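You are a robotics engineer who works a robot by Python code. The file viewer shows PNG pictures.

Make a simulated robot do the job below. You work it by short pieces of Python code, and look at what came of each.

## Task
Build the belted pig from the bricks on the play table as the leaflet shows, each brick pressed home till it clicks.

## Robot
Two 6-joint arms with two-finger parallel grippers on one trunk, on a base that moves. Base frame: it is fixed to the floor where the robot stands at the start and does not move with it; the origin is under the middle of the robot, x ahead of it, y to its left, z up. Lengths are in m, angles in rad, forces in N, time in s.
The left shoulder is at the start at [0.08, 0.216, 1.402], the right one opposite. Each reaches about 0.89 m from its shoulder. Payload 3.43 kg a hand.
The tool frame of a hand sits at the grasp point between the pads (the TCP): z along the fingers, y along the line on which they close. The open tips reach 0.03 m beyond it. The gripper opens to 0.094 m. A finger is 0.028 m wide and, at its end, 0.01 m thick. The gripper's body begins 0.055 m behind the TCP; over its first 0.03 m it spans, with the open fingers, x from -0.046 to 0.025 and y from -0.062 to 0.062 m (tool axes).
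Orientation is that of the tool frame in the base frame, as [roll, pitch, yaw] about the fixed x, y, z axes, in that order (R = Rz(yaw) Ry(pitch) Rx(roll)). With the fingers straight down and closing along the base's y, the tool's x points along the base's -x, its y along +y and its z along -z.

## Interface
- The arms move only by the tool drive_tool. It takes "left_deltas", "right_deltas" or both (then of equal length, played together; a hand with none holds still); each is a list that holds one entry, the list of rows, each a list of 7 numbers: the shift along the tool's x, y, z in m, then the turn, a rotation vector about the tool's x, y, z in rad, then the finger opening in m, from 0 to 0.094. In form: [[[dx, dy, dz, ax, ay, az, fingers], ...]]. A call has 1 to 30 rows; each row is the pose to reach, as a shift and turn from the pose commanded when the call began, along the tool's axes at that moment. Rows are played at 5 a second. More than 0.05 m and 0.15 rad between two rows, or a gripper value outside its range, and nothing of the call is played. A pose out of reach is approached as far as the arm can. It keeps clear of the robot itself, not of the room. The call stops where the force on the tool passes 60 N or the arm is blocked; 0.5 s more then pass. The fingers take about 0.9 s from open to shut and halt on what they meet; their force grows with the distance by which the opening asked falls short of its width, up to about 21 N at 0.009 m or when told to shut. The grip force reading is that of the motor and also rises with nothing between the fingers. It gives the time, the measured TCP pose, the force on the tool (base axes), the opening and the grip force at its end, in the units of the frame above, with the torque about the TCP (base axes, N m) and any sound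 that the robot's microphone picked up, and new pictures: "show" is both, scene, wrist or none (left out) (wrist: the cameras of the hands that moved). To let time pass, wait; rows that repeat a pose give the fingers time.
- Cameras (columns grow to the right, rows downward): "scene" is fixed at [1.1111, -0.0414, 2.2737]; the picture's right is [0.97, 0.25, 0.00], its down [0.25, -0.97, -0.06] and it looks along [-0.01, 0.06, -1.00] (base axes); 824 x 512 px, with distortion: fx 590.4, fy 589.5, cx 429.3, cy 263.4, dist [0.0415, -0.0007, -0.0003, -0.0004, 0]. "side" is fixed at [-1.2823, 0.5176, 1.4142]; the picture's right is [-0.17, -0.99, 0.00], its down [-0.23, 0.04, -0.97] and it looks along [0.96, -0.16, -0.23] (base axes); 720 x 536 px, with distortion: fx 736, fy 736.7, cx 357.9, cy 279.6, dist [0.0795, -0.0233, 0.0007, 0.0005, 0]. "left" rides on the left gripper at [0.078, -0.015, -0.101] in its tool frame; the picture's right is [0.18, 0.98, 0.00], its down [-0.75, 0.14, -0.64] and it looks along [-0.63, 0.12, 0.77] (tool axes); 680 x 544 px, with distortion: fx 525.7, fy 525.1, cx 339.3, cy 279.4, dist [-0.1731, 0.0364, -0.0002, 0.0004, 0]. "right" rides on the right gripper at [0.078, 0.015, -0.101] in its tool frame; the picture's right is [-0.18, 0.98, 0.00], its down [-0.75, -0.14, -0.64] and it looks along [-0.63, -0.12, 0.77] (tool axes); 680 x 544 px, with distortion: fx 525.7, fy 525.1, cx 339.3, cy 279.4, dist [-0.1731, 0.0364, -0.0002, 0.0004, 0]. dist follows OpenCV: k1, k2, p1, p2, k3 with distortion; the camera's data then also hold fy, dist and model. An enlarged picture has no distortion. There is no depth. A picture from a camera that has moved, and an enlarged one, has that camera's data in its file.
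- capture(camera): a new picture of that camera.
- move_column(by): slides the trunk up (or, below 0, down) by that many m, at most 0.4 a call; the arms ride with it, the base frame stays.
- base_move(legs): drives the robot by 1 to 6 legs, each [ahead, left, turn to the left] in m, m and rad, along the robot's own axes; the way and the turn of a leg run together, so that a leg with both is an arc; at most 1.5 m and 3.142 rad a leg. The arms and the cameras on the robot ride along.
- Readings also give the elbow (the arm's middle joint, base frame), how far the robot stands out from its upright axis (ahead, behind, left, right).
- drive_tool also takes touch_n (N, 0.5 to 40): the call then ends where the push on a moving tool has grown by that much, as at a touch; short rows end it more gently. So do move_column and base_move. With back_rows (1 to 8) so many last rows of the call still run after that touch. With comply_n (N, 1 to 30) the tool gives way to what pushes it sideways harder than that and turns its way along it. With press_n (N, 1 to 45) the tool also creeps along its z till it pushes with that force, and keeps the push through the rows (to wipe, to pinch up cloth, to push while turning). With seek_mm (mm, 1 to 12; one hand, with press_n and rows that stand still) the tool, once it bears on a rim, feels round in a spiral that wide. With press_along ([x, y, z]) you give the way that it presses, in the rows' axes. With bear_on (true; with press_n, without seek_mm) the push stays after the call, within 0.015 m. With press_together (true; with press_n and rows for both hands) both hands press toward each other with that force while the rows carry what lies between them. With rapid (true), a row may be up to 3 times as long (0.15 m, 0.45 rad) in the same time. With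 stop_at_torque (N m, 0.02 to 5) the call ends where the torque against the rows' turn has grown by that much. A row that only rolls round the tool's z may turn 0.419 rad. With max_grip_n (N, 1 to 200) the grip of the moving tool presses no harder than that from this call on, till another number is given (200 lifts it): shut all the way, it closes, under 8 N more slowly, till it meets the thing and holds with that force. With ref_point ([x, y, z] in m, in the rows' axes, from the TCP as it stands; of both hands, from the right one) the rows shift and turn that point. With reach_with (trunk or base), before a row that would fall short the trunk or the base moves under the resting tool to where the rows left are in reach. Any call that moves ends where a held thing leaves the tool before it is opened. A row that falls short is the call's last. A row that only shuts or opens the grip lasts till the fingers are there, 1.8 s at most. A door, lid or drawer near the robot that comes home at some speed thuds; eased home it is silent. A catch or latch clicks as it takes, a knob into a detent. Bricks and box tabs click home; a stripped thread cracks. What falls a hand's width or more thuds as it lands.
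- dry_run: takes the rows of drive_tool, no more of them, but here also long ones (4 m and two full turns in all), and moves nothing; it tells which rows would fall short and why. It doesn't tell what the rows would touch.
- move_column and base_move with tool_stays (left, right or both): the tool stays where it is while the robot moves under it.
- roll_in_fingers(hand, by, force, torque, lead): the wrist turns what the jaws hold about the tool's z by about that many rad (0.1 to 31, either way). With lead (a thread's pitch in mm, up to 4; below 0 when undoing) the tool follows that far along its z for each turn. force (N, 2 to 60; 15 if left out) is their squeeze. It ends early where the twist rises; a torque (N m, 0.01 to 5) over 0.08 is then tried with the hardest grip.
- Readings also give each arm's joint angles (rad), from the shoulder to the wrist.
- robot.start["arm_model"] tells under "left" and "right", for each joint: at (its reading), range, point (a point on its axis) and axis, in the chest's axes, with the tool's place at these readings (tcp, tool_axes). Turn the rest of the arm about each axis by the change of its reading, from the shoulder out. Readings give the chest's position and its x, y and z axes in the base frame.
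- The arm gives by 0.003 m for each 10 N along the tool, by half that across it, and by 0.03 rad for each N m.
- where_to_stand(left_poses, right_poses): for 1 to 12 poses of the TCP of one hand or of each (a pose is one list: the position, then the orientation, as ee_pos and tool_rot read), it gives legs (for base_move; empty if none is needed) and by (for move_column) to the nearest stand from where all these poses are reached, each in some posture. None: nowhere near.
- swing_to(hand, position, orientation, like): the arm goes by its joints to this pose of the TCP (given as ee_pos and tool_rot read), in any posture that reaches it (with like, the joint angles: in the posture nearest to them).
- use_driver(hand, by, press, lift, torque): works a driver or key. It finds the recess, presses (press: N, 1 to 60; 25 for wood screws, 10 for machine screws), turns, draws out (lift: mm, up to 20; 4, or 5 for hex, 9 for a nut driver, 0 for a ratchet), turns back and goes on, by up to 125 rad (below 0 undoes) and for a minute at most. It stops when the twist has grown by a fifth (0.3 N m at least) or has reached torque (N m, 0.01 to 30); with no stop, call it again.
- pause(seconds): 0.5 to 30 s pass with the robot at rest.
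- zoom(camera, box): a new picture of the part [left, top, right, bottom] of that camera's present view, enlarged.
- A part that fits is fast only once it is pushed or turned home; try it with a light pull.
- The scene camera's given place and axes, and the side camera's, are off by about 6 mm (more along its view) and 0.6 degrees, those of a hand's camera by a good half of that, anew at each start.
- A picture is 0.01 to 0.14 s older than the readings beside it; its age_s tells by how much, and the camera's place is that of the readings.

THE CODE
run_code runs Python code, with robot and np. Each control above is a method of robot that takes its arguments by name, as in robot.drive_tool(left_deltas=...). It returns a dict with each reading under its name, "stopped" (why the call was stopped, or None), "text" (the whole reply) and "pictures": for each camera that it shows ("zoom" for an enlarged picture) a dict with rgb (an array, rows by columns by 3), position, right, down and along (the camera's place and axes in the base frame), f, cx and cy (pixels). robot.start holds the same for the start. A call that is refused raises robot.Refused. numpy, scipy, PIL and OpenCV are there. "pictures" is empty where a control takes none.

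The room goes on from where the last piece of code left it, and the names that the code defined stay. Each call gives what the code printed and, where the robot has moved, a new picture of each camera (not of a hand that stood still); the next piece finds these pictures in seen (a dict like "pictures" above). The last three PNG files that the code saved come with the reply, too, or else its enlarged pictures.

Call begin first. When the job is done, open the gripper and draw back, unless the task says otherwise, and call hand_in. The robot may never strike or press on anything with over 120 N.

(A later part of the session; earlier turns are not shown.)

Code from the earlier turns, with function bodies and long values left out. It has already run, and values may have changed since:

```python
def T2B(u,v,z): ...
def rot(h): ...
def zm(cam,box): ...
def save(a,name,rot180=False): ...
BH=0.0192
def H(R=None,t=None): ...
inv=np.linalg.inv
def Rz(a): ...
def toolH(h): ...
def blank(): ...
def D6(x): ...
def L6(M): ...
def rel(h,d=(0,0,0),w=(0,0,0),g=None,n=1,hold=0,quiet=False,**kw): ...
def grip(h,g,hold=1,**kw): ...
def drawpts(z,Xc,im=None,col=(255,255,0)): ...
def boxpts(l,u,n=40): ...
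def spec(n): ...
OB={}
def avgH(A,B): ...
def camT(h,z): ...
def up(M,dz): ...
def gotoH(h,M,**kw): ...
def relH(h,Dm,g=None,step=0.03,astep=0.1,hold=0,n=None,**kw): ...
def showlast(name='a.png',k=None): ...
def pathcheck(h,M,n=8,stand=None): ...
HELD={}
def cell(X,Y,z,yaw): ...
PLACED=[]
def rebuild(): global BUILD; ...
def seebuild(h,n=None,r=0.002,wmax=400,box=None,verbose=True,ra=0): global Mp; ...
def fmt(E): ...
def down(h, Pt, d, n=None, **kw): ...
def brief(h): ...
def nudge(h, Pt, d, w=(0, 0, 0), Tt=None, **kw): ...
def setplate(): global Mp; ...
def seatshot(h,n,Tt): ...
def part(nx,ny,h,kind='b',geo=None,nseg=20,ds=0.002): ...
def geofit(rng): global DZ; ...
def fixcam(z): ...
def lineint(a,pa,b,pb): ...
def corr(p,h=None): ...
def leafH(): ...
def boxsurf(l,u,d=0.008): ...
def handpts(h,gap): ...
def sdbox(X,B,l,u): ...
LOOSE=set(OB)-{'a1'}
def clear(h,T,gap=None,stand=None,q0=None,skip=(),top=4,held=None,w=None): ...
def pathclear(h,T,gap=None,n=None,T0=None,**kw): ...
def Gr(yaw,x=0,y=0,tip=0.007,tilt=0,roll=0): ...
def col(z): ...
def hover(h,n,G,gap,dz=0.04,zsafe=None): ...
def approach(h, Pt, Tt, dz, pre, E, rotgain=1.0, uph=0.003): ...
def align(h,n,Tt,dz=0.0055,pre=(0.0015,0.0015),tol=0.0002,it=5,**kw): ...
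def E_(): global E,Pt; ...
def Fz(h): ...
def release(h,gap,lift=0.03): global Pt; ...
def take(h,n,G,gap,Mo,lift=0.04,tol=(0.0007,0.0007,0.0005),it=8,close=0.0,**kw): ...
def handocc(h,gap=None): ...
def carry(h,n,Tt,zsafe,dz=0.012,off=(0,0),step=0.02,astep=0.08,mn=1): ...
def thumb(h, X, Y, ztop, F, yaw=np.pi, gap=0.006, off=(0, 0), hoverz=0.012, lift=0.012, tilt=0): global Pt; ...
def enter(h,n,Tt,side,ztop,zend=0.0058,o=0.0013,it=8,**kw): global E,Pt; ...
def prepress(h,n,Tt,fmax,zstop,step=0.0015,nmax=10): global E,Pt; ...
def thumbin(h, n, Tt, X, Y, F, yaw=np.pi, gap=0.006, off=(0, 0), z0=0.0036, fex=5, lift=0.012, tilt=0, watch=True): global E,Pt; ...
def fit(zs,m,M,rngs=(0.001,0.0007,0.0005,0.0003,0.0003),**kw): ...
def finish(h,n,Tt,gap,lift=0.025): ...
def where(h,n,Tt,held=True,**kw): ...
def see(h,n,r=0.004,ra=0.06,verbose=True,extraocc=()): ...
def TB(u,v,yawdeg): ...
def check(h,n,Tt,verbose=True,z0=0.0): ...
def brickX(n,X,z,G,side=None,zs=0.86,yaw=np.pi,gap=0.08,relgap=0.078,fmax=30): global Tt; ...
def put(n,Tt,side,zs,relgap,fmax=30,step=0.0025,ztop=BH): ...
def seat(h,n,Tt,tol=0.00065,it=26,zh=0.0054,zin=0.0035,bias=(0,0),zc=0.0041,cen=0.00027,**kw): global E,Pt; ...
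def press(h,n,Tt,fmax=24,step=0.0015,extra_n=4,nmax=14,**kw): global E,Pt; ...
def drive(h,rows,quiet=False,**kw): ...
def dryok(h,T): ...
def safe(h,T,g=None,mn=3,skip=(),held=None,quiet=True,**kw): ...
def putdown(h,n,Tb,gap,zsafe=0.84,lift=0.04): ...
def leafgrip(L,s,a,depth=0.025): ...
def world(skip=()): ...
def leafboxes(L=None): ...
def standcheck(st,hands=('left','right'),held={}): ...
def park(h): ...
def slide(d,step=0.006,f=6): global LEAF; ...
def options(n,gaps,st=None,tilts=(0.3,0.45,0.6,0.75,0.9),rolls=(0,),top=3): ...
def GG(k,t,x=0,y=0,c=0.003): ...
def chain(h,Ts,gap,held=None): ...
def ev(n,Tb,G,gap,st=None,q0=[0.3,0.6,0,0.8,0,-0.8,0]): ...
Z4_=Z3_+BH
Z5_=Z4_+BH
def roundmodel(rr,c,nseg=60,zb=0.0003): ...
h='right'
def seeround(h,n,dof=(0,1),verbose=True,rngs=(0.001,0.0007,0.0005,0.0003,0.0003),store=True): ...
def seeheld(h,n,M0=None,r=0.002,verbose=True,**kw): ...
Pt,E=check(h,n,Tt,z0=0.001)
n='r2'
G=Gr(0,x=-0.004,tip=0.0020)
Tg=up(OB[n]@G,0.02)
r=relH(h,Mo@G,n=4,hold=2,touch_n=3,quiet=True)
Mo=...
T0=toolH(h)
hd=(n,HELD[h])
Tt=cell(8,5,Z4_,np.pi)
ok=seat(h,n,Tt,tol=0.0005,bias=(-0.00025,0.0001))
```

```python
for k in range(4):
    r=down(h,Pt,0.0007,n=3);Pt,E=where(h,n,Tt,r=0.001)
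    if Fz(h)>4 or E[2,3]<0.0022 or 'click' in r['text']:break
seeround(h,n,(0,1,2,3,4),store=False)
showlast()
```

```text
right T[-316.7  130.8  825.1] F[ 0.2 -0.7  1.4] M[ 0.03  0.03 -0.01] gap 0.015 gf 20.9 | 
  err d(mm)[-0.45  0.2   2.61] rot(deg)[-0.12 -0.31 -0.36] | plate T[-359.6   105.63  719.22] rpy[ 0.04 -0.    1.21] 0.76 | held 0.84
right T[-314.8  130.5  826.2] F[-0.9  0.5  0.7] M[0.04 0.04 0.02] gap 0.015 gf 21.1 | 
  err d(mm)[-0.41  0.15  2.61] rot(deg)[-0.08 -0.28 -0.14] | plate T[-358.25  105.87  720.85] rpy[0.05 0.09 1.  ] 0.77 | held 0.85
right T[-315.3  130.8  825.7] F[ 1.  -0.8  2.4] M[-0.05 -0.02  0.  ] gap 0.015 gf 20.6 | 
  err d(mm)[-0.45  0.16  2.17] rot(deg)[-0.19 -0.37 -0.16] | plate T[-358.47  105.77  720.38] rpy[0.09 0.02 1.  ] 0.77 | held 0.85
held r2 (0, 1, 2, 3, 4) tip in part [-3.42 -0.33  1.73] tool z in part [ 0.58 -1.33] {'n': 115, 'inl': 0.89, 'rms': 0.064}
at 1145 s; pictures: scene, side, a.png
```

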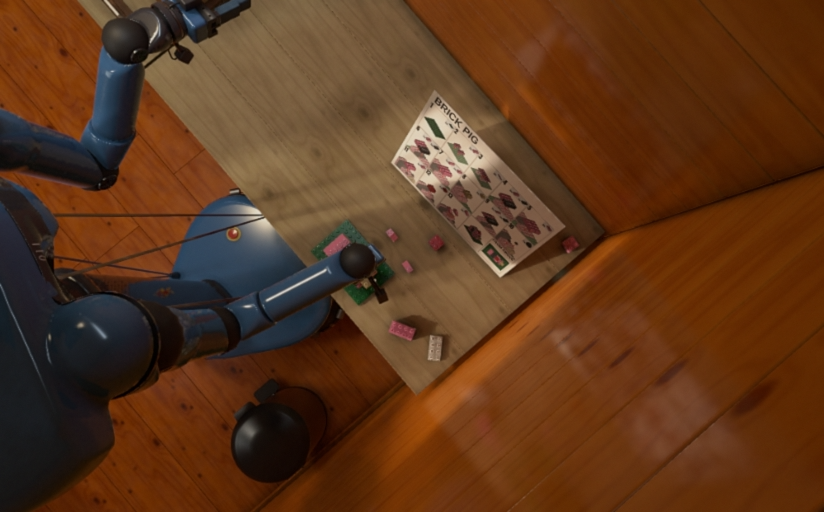

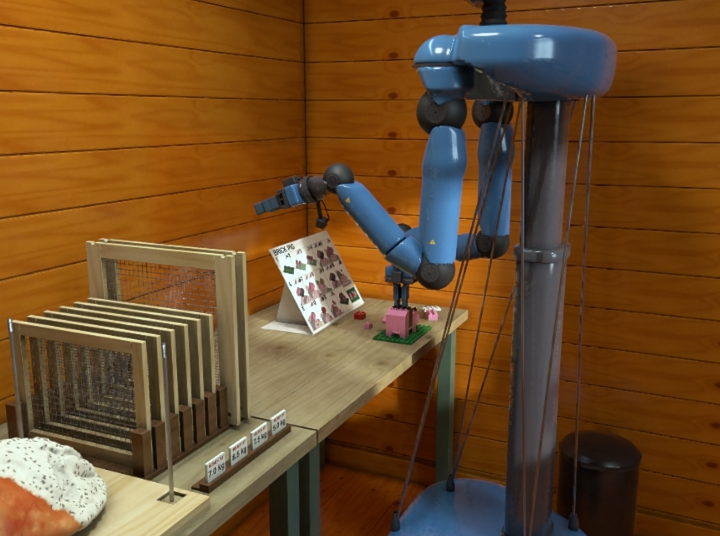

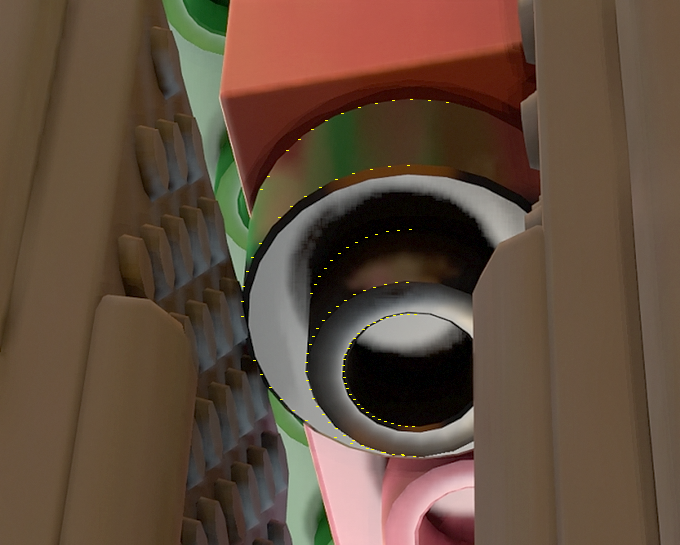

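```python
down(h,Pt,-0.0009,n=2)
rel(h,g=0.019,hold=2);down(h,Pt,-0.002,n=2,quiet=True);rel(h,g=0.023,hold=1,quiet=True)
down(h,Pt,-0.02,n=6)
Pt,E=check(h,n,Tt,z0=0.0026)
assert np.abs(E[:2,3]).max()<0.0007 and E[2,3]<0.0042
c=thumbin(h,n,Tt,8,5,8,gap=0.002,z0=0.003,fex=4);print('click',c)
rel(h,g=0.03,hold=1,quiet=True)
Pt,E=check(h,n,Tt,z0=0.001)
showlast()
```

```text
right T[-317.1  131.4  824.8] F[-0.1 -0.3 -1.4] M[ 0.01 -0.02  0.01] gap 0.015 gf 21.0 | 
right T[-317.   131.5  824.7] F[ 0.1  0.1 -0. ] M[-0.02 -0.    0.02] gap 0.0189 gf 0.1 | 
right T[-315.6  131.7  845.9] F[-0.3 -0.2 -0.1] M[0.   0.01 0.01] gap 0.0229 gf 0.1 | 
check r2 d(mm)[ 0.03 -0.01  3.52] rot(deg)[-0.02 -0.36  0.  ] {'n': 207, 'inl': 0.88, 'rms': 0.049} | plate T[-359.67  107.01  719.6 ] rpy[0.   0.   1.26] 0.79
right T[-318.8  131.4  834.5] F[-0.4 -0.1  0.9] M[-0.02  0.03  0.01] gap 0.0018 gf 0.0 | stopped in row 6 (right hand): touch
   F 2.7 tip over seated stud top 1.85 xy [0.4 0.8]
   F 3.0 tip over seated stud top 0.83 xy [0.2 0.9]
right T[-319.3  132.9  831.1] F[ 0.1 -0.5  5. ] M[-0.05 -0.01  0.01] gap 0.0018 gf 0.0 | heard: click
   F 5.0 tip over seated stud top 0.05 xy [0.9 0.9]
   F 7.6 tip over seated stud top -0.0 xy [0.9 0.9]
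click True
check r2 d(mm)[ 0.09 -0.08  0.37] rot(deg)[-0.    0.19 -0.  ] {'n': 224, 'inl': 0.86, 'rms': 0.054} | plate T[-359.39  105.93  719.6 ] rpy[0.   0.   1.32] 0.8
at 1161 s; pictures: scene, right, side, a.png
```

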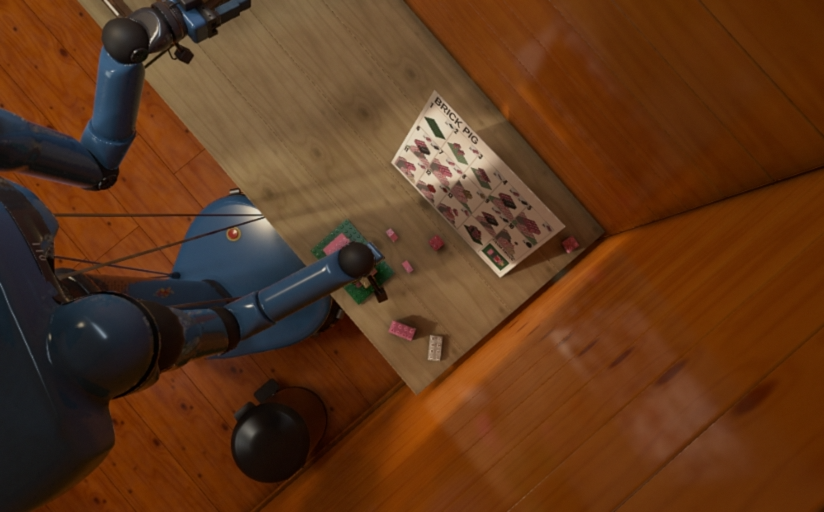

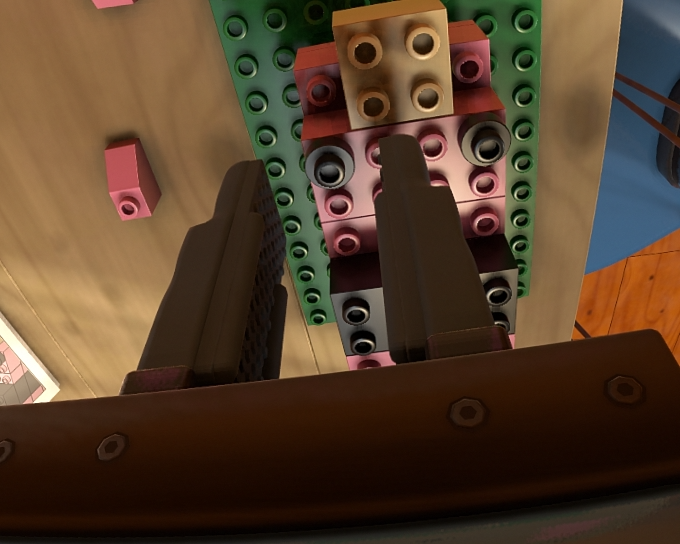

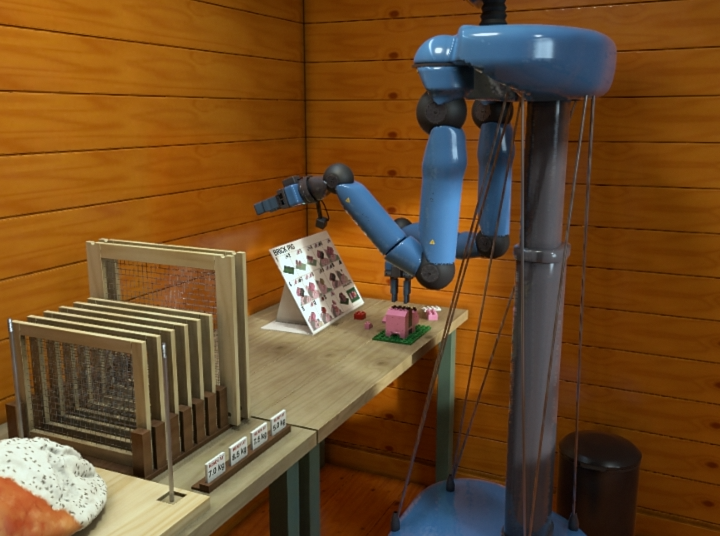

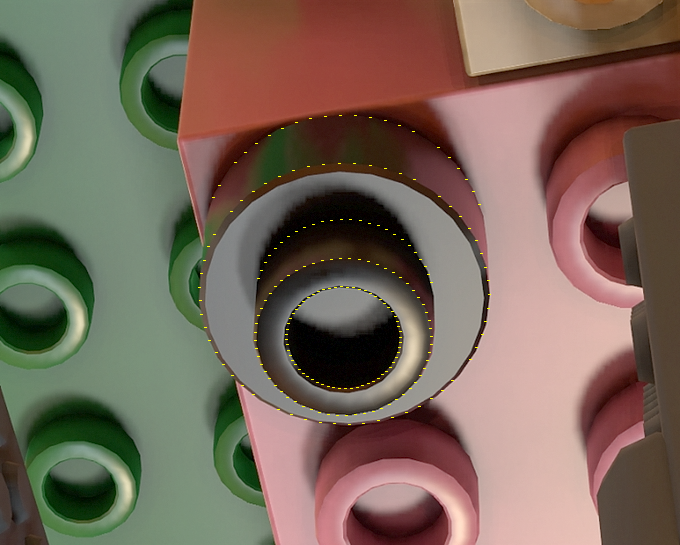

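```python
PLACED.append((n,Tt.copy()));rebuild()
n='p6';G=Gr(0,x=-0.001,tip=0.006)
print(ev(n,OB[n],G,0.076))
Mo,i=hover(h,n,G,0.076,zsafe=0.88);assert i['inl']>0.6
take(h,n,G,0.076,Mo,tol=(0.0008,0.0008,0.001),max_grip_n=200)
Tt=cell(6.5,3.5,Z4_,np.pi)
carry(h,n,Tt,0.88,dz=BH+0.007,off=np.array((1,0))*0.002);ok=enter(h,n,Tt,(1,0),BH,zend=0.0095,o=0.0012);print('beside',ok)
Pt,E=where(h,n,Tt)
showlast()
```

```text
(0.0, [0.79, 0.02, 1.4, -0.0, -1.42, -1.28], [(26.0, 'finger', 'white'), (67.7, 'body', 'pig-tan')])
see p6 T[-138.96   87.86  719.96] rpy[  0.     0.   117.98] {'n': 504, 'inl': 0.85, 'rms': 0.064}
clear 0.0 [(6.3, 'finger', 'table'), (25.8, 'finger', 'white'), (67.9, 'body', 'pig-tan')]
  grasp err d(mm)[ 0.4  -0.4   0.82] rot(deg)[ 0.38 -0.05  0.27] 0.85 0
right T[-138.7   86.9  757.5] F[ 0.2 -0.3 -0.1] M[ 0.01 -0.    0.03] gap 0.0627 gf 21.4 | 
held p6 tip in part [-0.39 -0.32  6.86] tool z in part [0.45 0.11] look yaw -0.25 {'n': 480, 'inl': 0.9, 'rms': 0.062}
  err d(mm)[ 3.13  0.23 25.06] rot(deg)[ 0.26 -0.44 -0.25] | plate T[-361.8   105.58  719.88] rpy[0.04 0.12 1.26] 0.74 | held 0.85
  err d(mm)[ 0.58  0.59 23.01] rot(deg)[-0.09 -0.12 -0.26] | plate T[-361.17  105.78  720.16] rpy[0.06 0.16 1.35] 0.74 | held None
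beside True
  err d(mm)[-0.01  0.24  9.11] rot(deg)[-0.07 -0.07 -0.3 ] | plate T[-360.66  105.65  719.78] rpy[0.01 0.13 1.36] 0.76 | held 0.87
at 1179 s; pictures: scene, right, side
```

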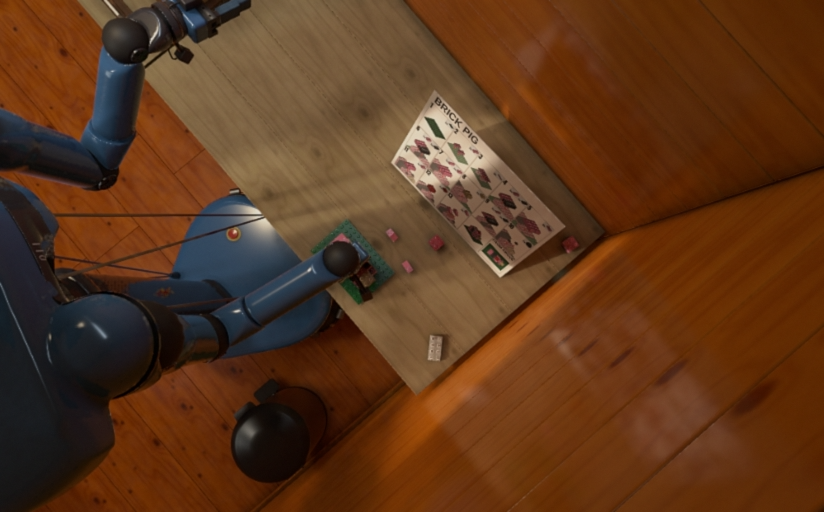

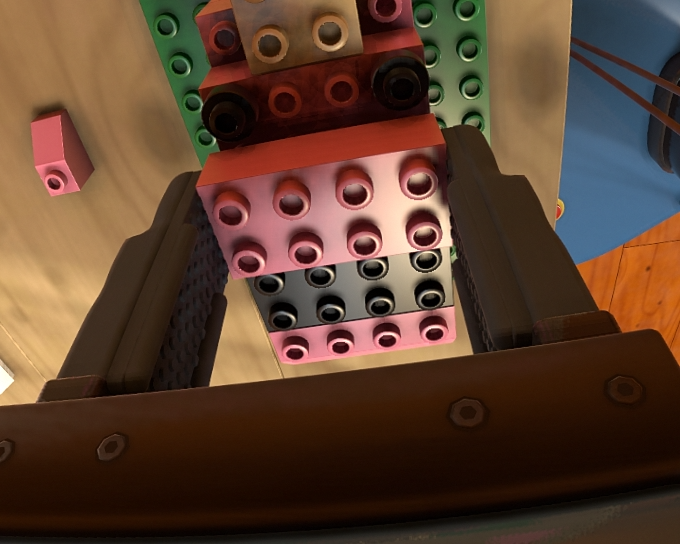

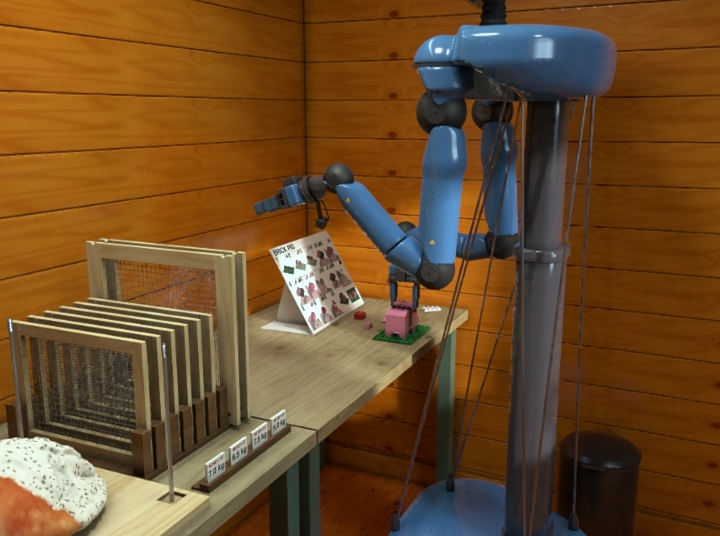

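```python
r=down(h,Pt,E[2,3]-0.002,touch_n=2);Pt,E=where(h,n,Tt,r=0.001)
if E[2,3]<0.0048:
    ok=seat(h,n,Tt,zh=0.0048);print('in',ok)
    if ok:
        c=press(h,n,Tt,fmax=30,step=0.0025);print('click',c)
        if c: finish(h,n,Tt,0.076)
showlast()
```

```text
right T[-343.3  107.8  833. ] F[-0.8  0.8  1.8] M[-0.04 -0.01  0.02] gap 0.0627 gf 20.8 | stopped in row 5 (right hand): touch
  err d(mm)[0.85 0.6  6.54] rot(deg)[-0.19 -0.08 -0.25] | plate T[-360.7   106.23  719.23] rpy[0.01 0.1  1.31] 0.76 | held 0.88
at 1181 s; pictures: scene, side
```

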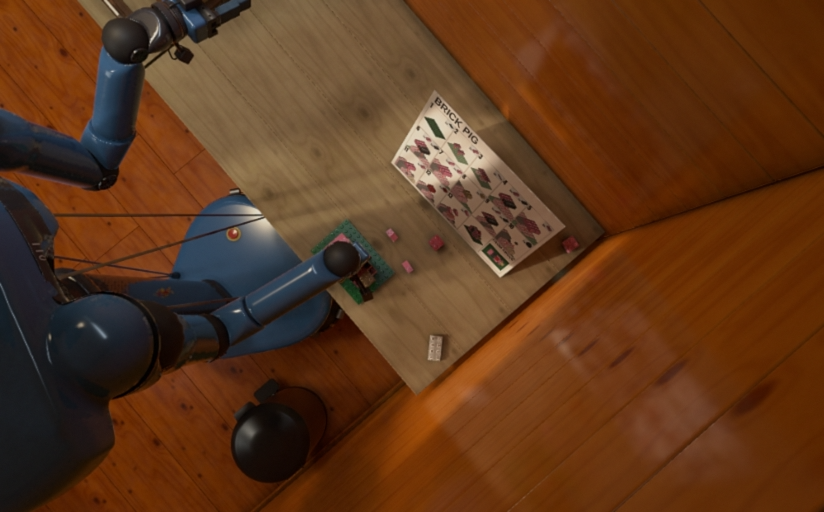

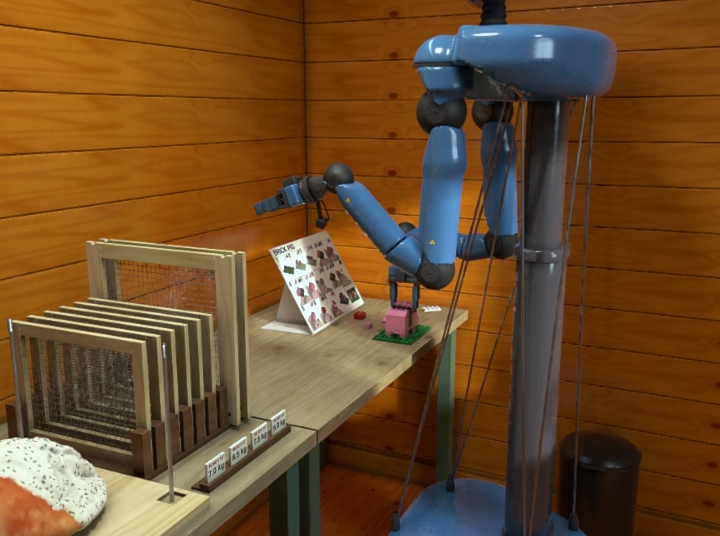

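```python
for k in range(8):
    x=L6(E)
    if x[2]<0.0058: break
    if x[0]>0.0002 or abs(x[1])>0.0007 or abs(x[5])>0.004:
        nudge(h,Pt,[-(x[0]+0.0003)*0.9,-x[1]*0.7,0.0005 if Fz(h)>1 else 0],[0,0,-x[5]*0.8 if abs(x[5])>0.003 else 0],quiet=True)
    else:
        down(h,Pt,0.0018,touch_n=2,quiet=True)
    Pt,E=where(h,n,Tt,r=0.001)
blank()
```

```text
err d(mm)[-0.2  -0.84  7.13] rot(deg)[-0.11 -0.1   0.14] | plate T[-360.26  106.29  720.01] rpy[0.07 0.12 1.39] 0.78 | held 0.88
  err d(mm)[-0.24 -0.23  7.78] rot(deg)[-0.16 -0.12  0.04] | plate T[-361.61  106.06  719.97] rpy[-0.01  0.1   1.47] 0.78 | held 0.87
  err d(mm)[-0.26 -0.02  6.27] rot(deg)[-0.12 -0.06  0.06] | plate T[-361.64  106.28  720.03] rpy[-0.03  0.12  1.42] 0.77 | held 0.87
  err d(mm)[ 0.38 -0.47  4.02] rot(deg)[-0.15 -0.07  0.06] | plate T[-361.19  106.09  719.8 ] rpy[-0.04  0.14  1.45] 0.76 | held 0.87
at 1184 s; pictures: scene, side, z.png
```

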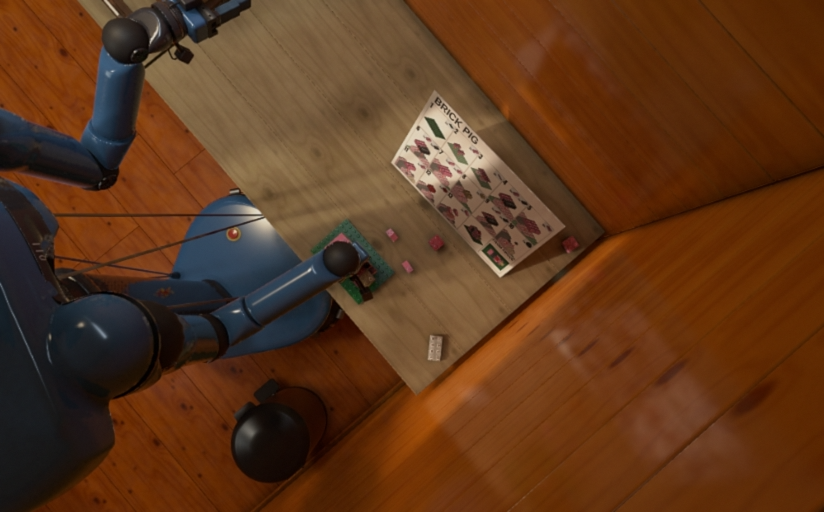

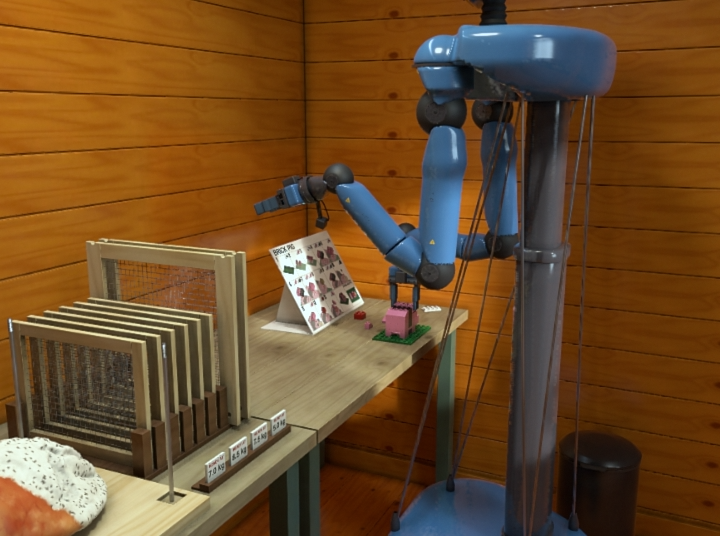

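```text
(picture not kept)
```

```python
ok=seat(h,n,Tt,zh=0.0048);print('in',ok)
if ok:
    c=press(h,n,Tt,fmax=30,step=0.0025);print('click',c)
    if c: finish(h,n,Tt,0.076)
showlast()
```

```text
right T[-343.8  107.4  830.3] F[ 1.   0.1 -0.2] M[0. 0. 0.] gap 0.0627 gf 20.5 | stopped in row 3 (right hand): touch
seat True [0.4, -0.5, 4.0] T[0.0, -0.0, 3.5] d(mm)[ 0.03 -0.03  3.47] rot(deg)[-0.14 -0.06  0.1 ]
in True
right T[-344.1  106.5  827.7] F[ 0.3 -2.8 17.6] M[-0.17 -0.02 -0.03] gap 0.0627 gf 20.7 | heard: click
press 5N/3.3 10N/3.1 17N/2.7 18N/-0.0 19N/-0.0 27N/-0.0 d(mm)[-0.05  0.06 -0.04] rot(deg)[ 0.02 -0.25 -0.04]
click True
check p6 d(mm)[-0.05  0.01 -0.03] rot(deg)[-0.08 -0.14  0.01] {'n': 503, 'inl': 0.92, 'rms': 0.061} | plate T[-360.84  105.64  719.6 ] rpy[0.   0.   1.41] 0.72
at 1195 s; pictures: scene, right, side, a.png
```

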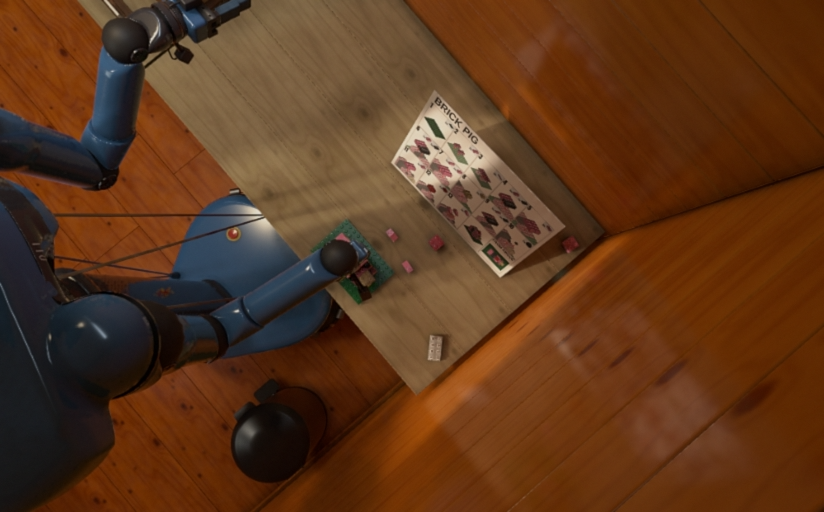

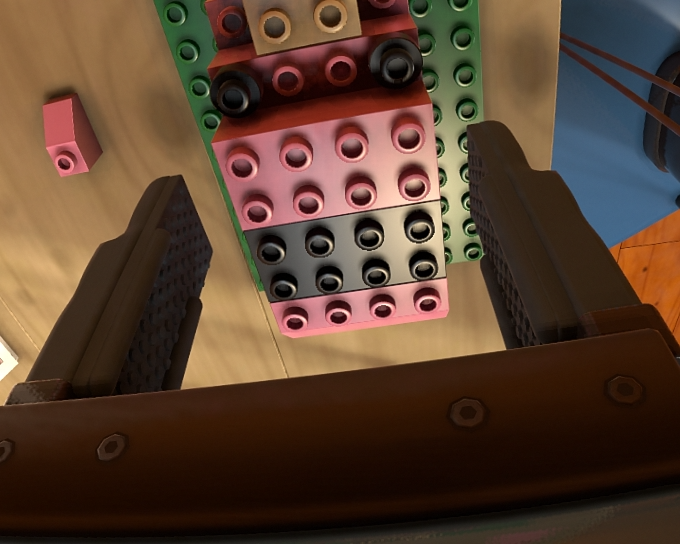

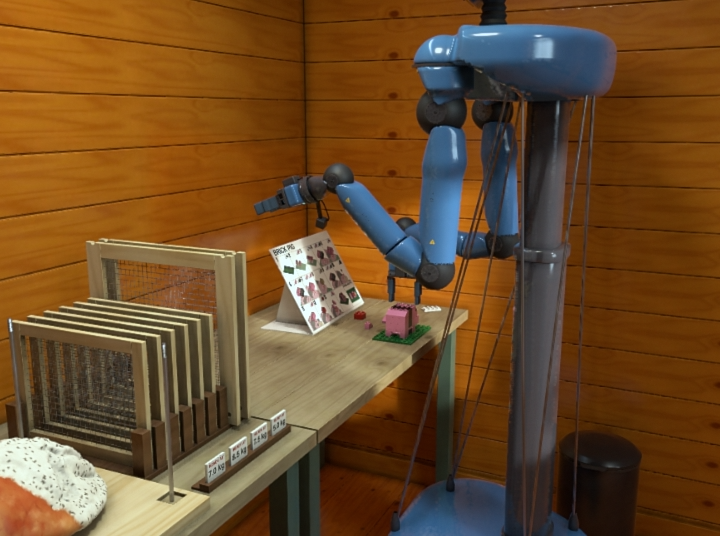

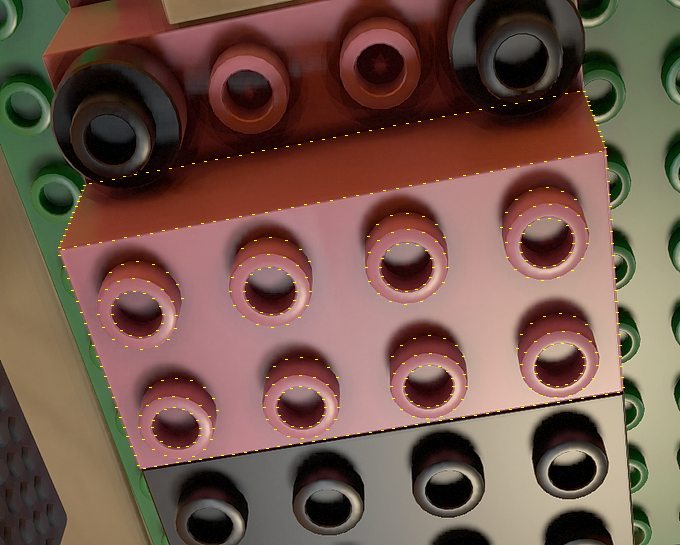

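```python
from PIL import Image
def rot_img(a,deg): return np.array(Image.fromarray(a).rotate(deg,resample=Image.BICUBIC,expand=True))
z=zm('scene',[440,190,540,285]);save(rot_img(z['rgb'],47),'a.png')
z=zm('scene',[385,135,485,230]);save(rot_img(z['rgb'],47),'b.png')
import glob;print(sorted(glob.glob('*.png')))
```

```text
['a.png', 'b.png', 'c.png', 'p10.png', 'p11.png', 'p12.png', 'p13.png', 'p14.png', 'p15.png', 'p23.png', 'p5.png', 'p6.png', 'p7.png', 'p8.png', 'p9.png', 'z.png']
at 1195 s; pictures: a.png, b.png
```

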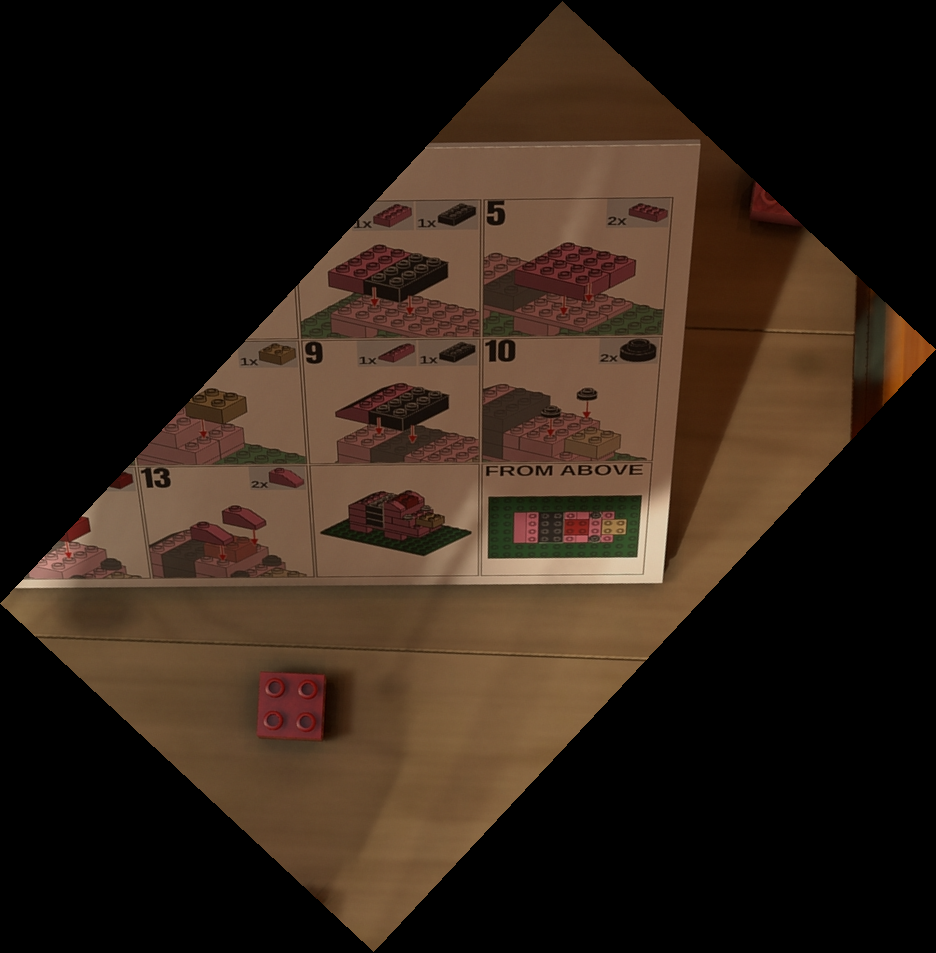

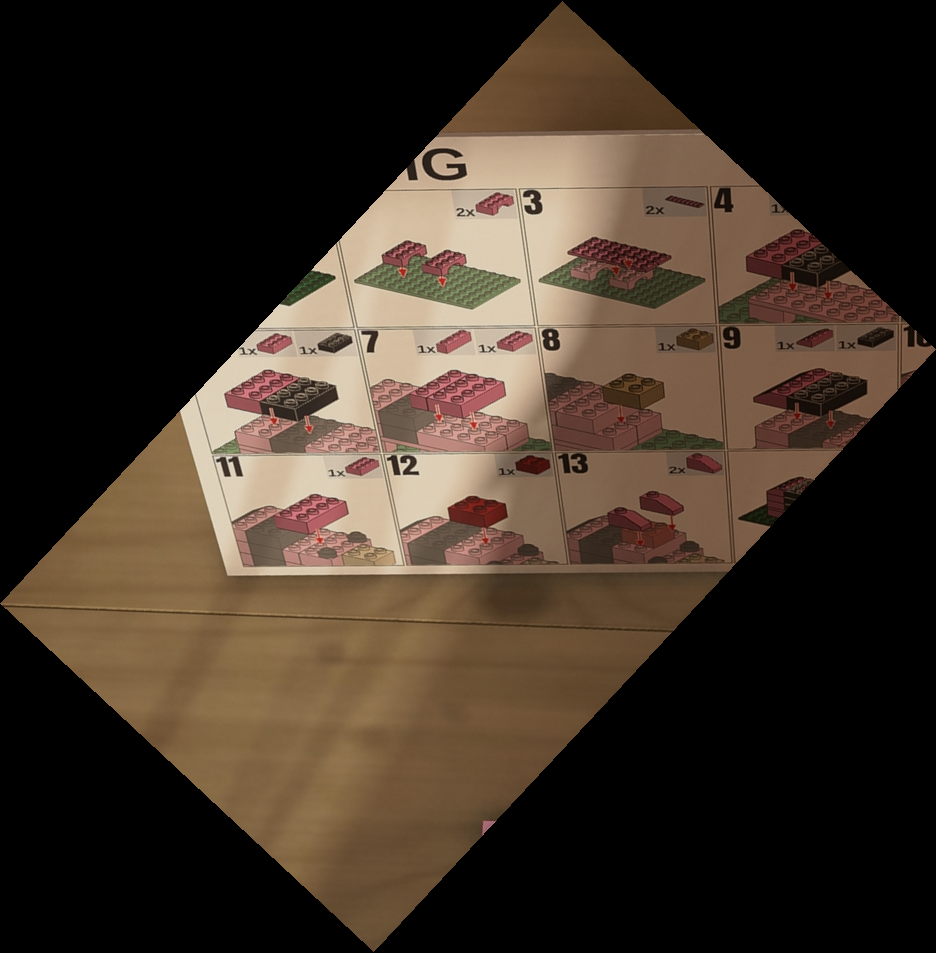

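```python
n='red';G=Gr(0,x=0,tip=0.007)
T0=toolH(h);safe(h,up(T0,0.89-T0[2,3]),mn=-5)
col(1.385)
print(ev(n,OB[n],G,0.048))
Mo,i=hover(h,n,G,0.048,zsafe=0.865)
showlast()
save(np.array(Image.open('p13.png').convert('RGB')),'b.png');save(np.array(Image.open('p15.png').convert('RGB')),'c.png')
```

```text
column 1.3861 None 
(0.0, [0.28, 0.43, 0.9, 0.0, -1.33, -0.27], [(39.7, 'finger', 'leaflet'), (41.6, 'finger', 'leaffoot')])
see red T[-255.67  305.53  718.94] rpy[ 0.    0.   89.58] {'n': 284, 'inl': 0.89, 'rms': 0.074}
at 1201 s; pictures: scene, right, left, side, a.png, b.png, c.png
```

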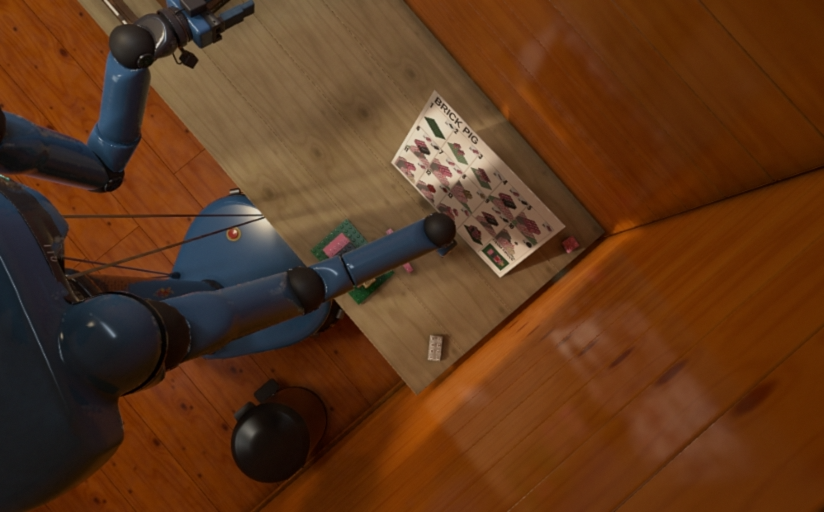

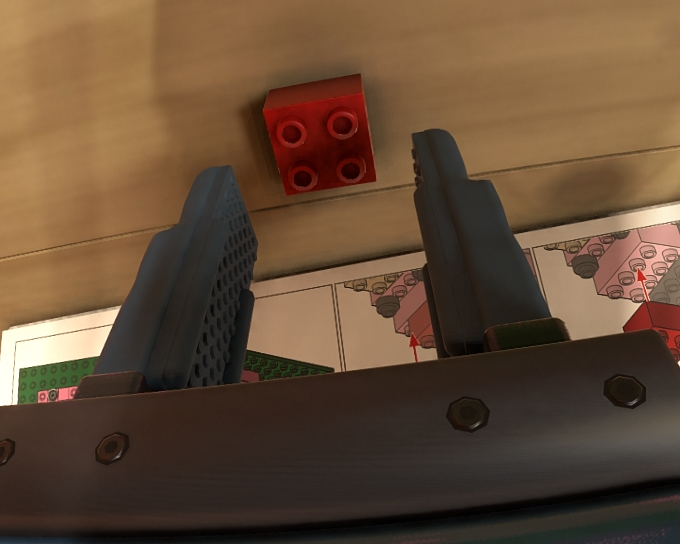

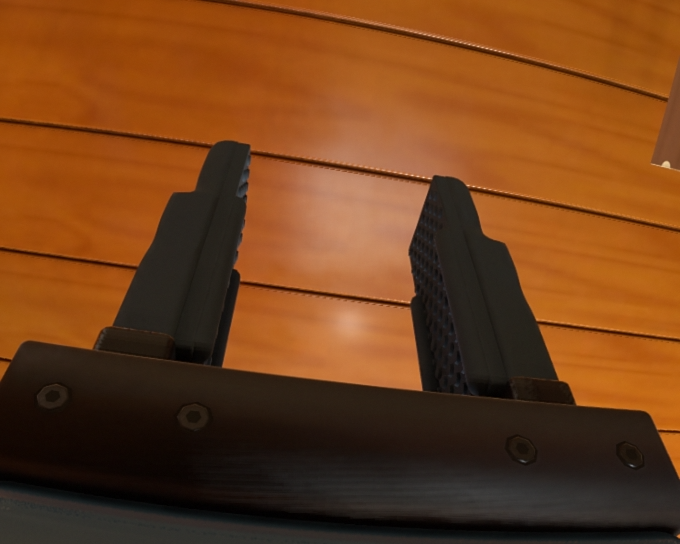

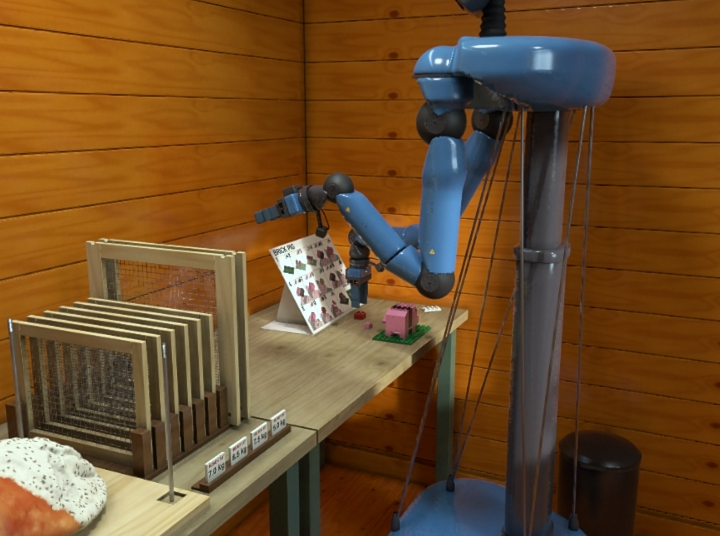

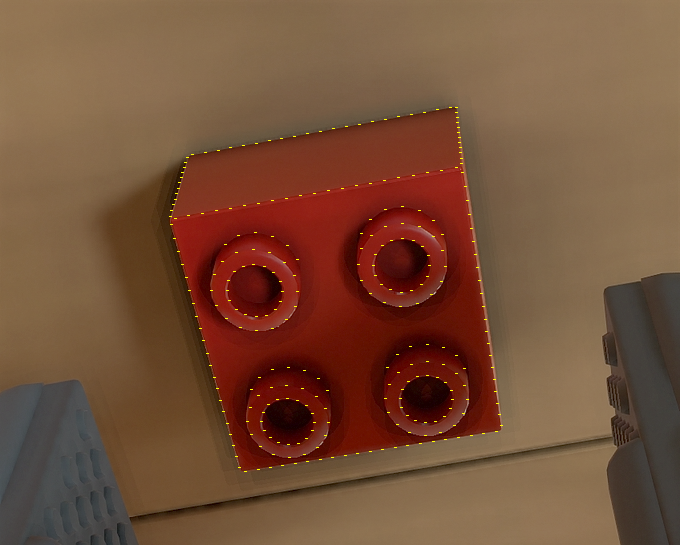

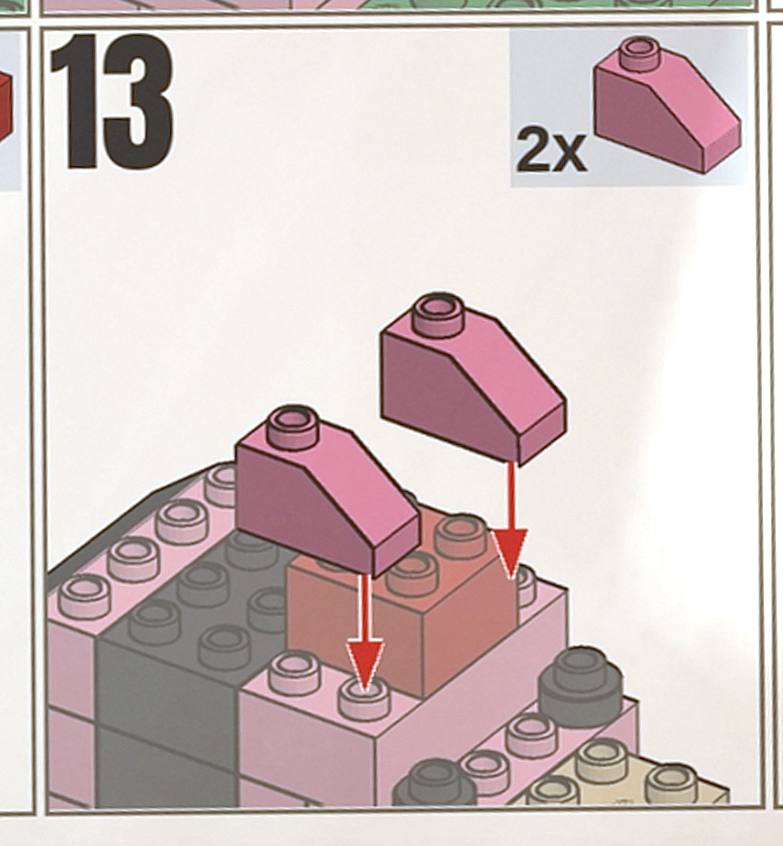

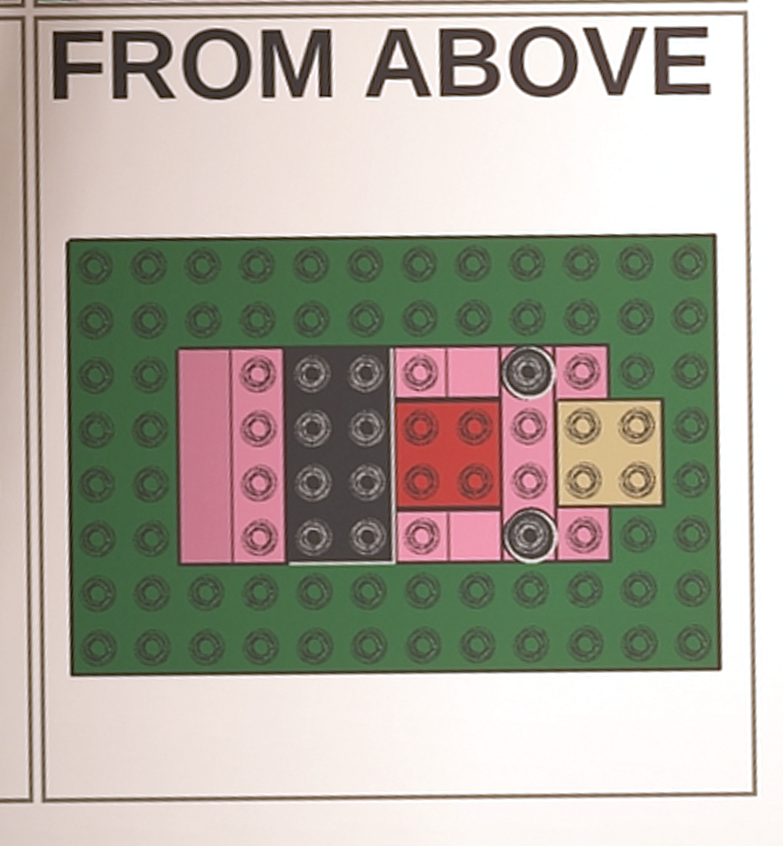

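```python
take(h,n,G,0.048,Mo,tol=(0.0008,0.0008,0.0007),max_grip_n=200)
safe(h,up(toolH(h),0.05),mn=-5,step=0.02)
col(1.43)
Tt=cell(6.5,3.5,Z5_,np.pi)
carry(h,n,Tt,0.895)
ok=seat(h,n,Tt);print('in',ok)
if ok:
    c=press(h,n,Tt,fmax=18,step=0.0015);print('click',c)
    if c: finish(h,n,Tt,0.046)
showlast()
```

```text
clear 0.0 [(7.3, 'finger', 'table'), (39.1, 'finger', 'leaflet'), (41.0, 'finger', 'leaffoot')]
  grasp err d(mm)[-0.29  0.12  0.05] rot(deg)[0.36 0.18 0.28] 0.84 1
right T[-256.3  304.9  757. ] F[-0.3  0.   0.2] M[-0.01  0.   -0.01] gap 0.0304 gf 21.4 | 
held red tip in part [-0.43 -0.26  6.2 ] tool z in part [1.15 0.08] look yaw 0.08 {'n': 221, 'inl': 0.8, 'rms': 0.065}
column 1.4275 None 
right T[-342.6  106.6  849.8] F[ 0.3 -0.   0. ] M[-0.03  0.03  0.01] gap 0.0304 gf 20.8 | stopped in row 6 (right hand): touch
right T[-344.9  107.2  848.8] F[ 0.6 -0.9  0.7] M[-0.02 -0.01 -0.05] gap 0.0304 gf 20.7 | stopped in row 5 (right hand): touch
seat True [1.6, -0.7, 11.4] [0.4, 0.6, 7.2] T[1.2, 0.0, 4.3] [-0.4, -0.1, 6.0] T[0.2, -0.1, 3.5] d(mm)[ 0.22 -0.06  3.54] rot(deg)[ 0.02 -0.18  0.1 ]
in True
right T[-345.   107.6  845. ] F[ 0.4 -1.3  8.4] M[-0.08  0.02  0.01] gap 0.0304 gf 21.0 | heard: click
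press 3N/3.4 5N/3.2 10N/2.6 8N/0.5 8N/0.2 11N/0.1 d(mm)[ 0.38 -0.1   0.12] rot(deg)[-0.13 -0.56  0.09]
click True
check red d(mm)[ 0.16 -0.16 -0.24] rot(deg)[-0.3  -0.67  0.21] {'n': 285, 'inl': 0.82, 'rms': 0.071} | plate T[-361.4   106.55  719.6 ] rpy[0.   0.   1.41] 0.69
at 1231 s; pictures: scene, right, left, side, a.png
```

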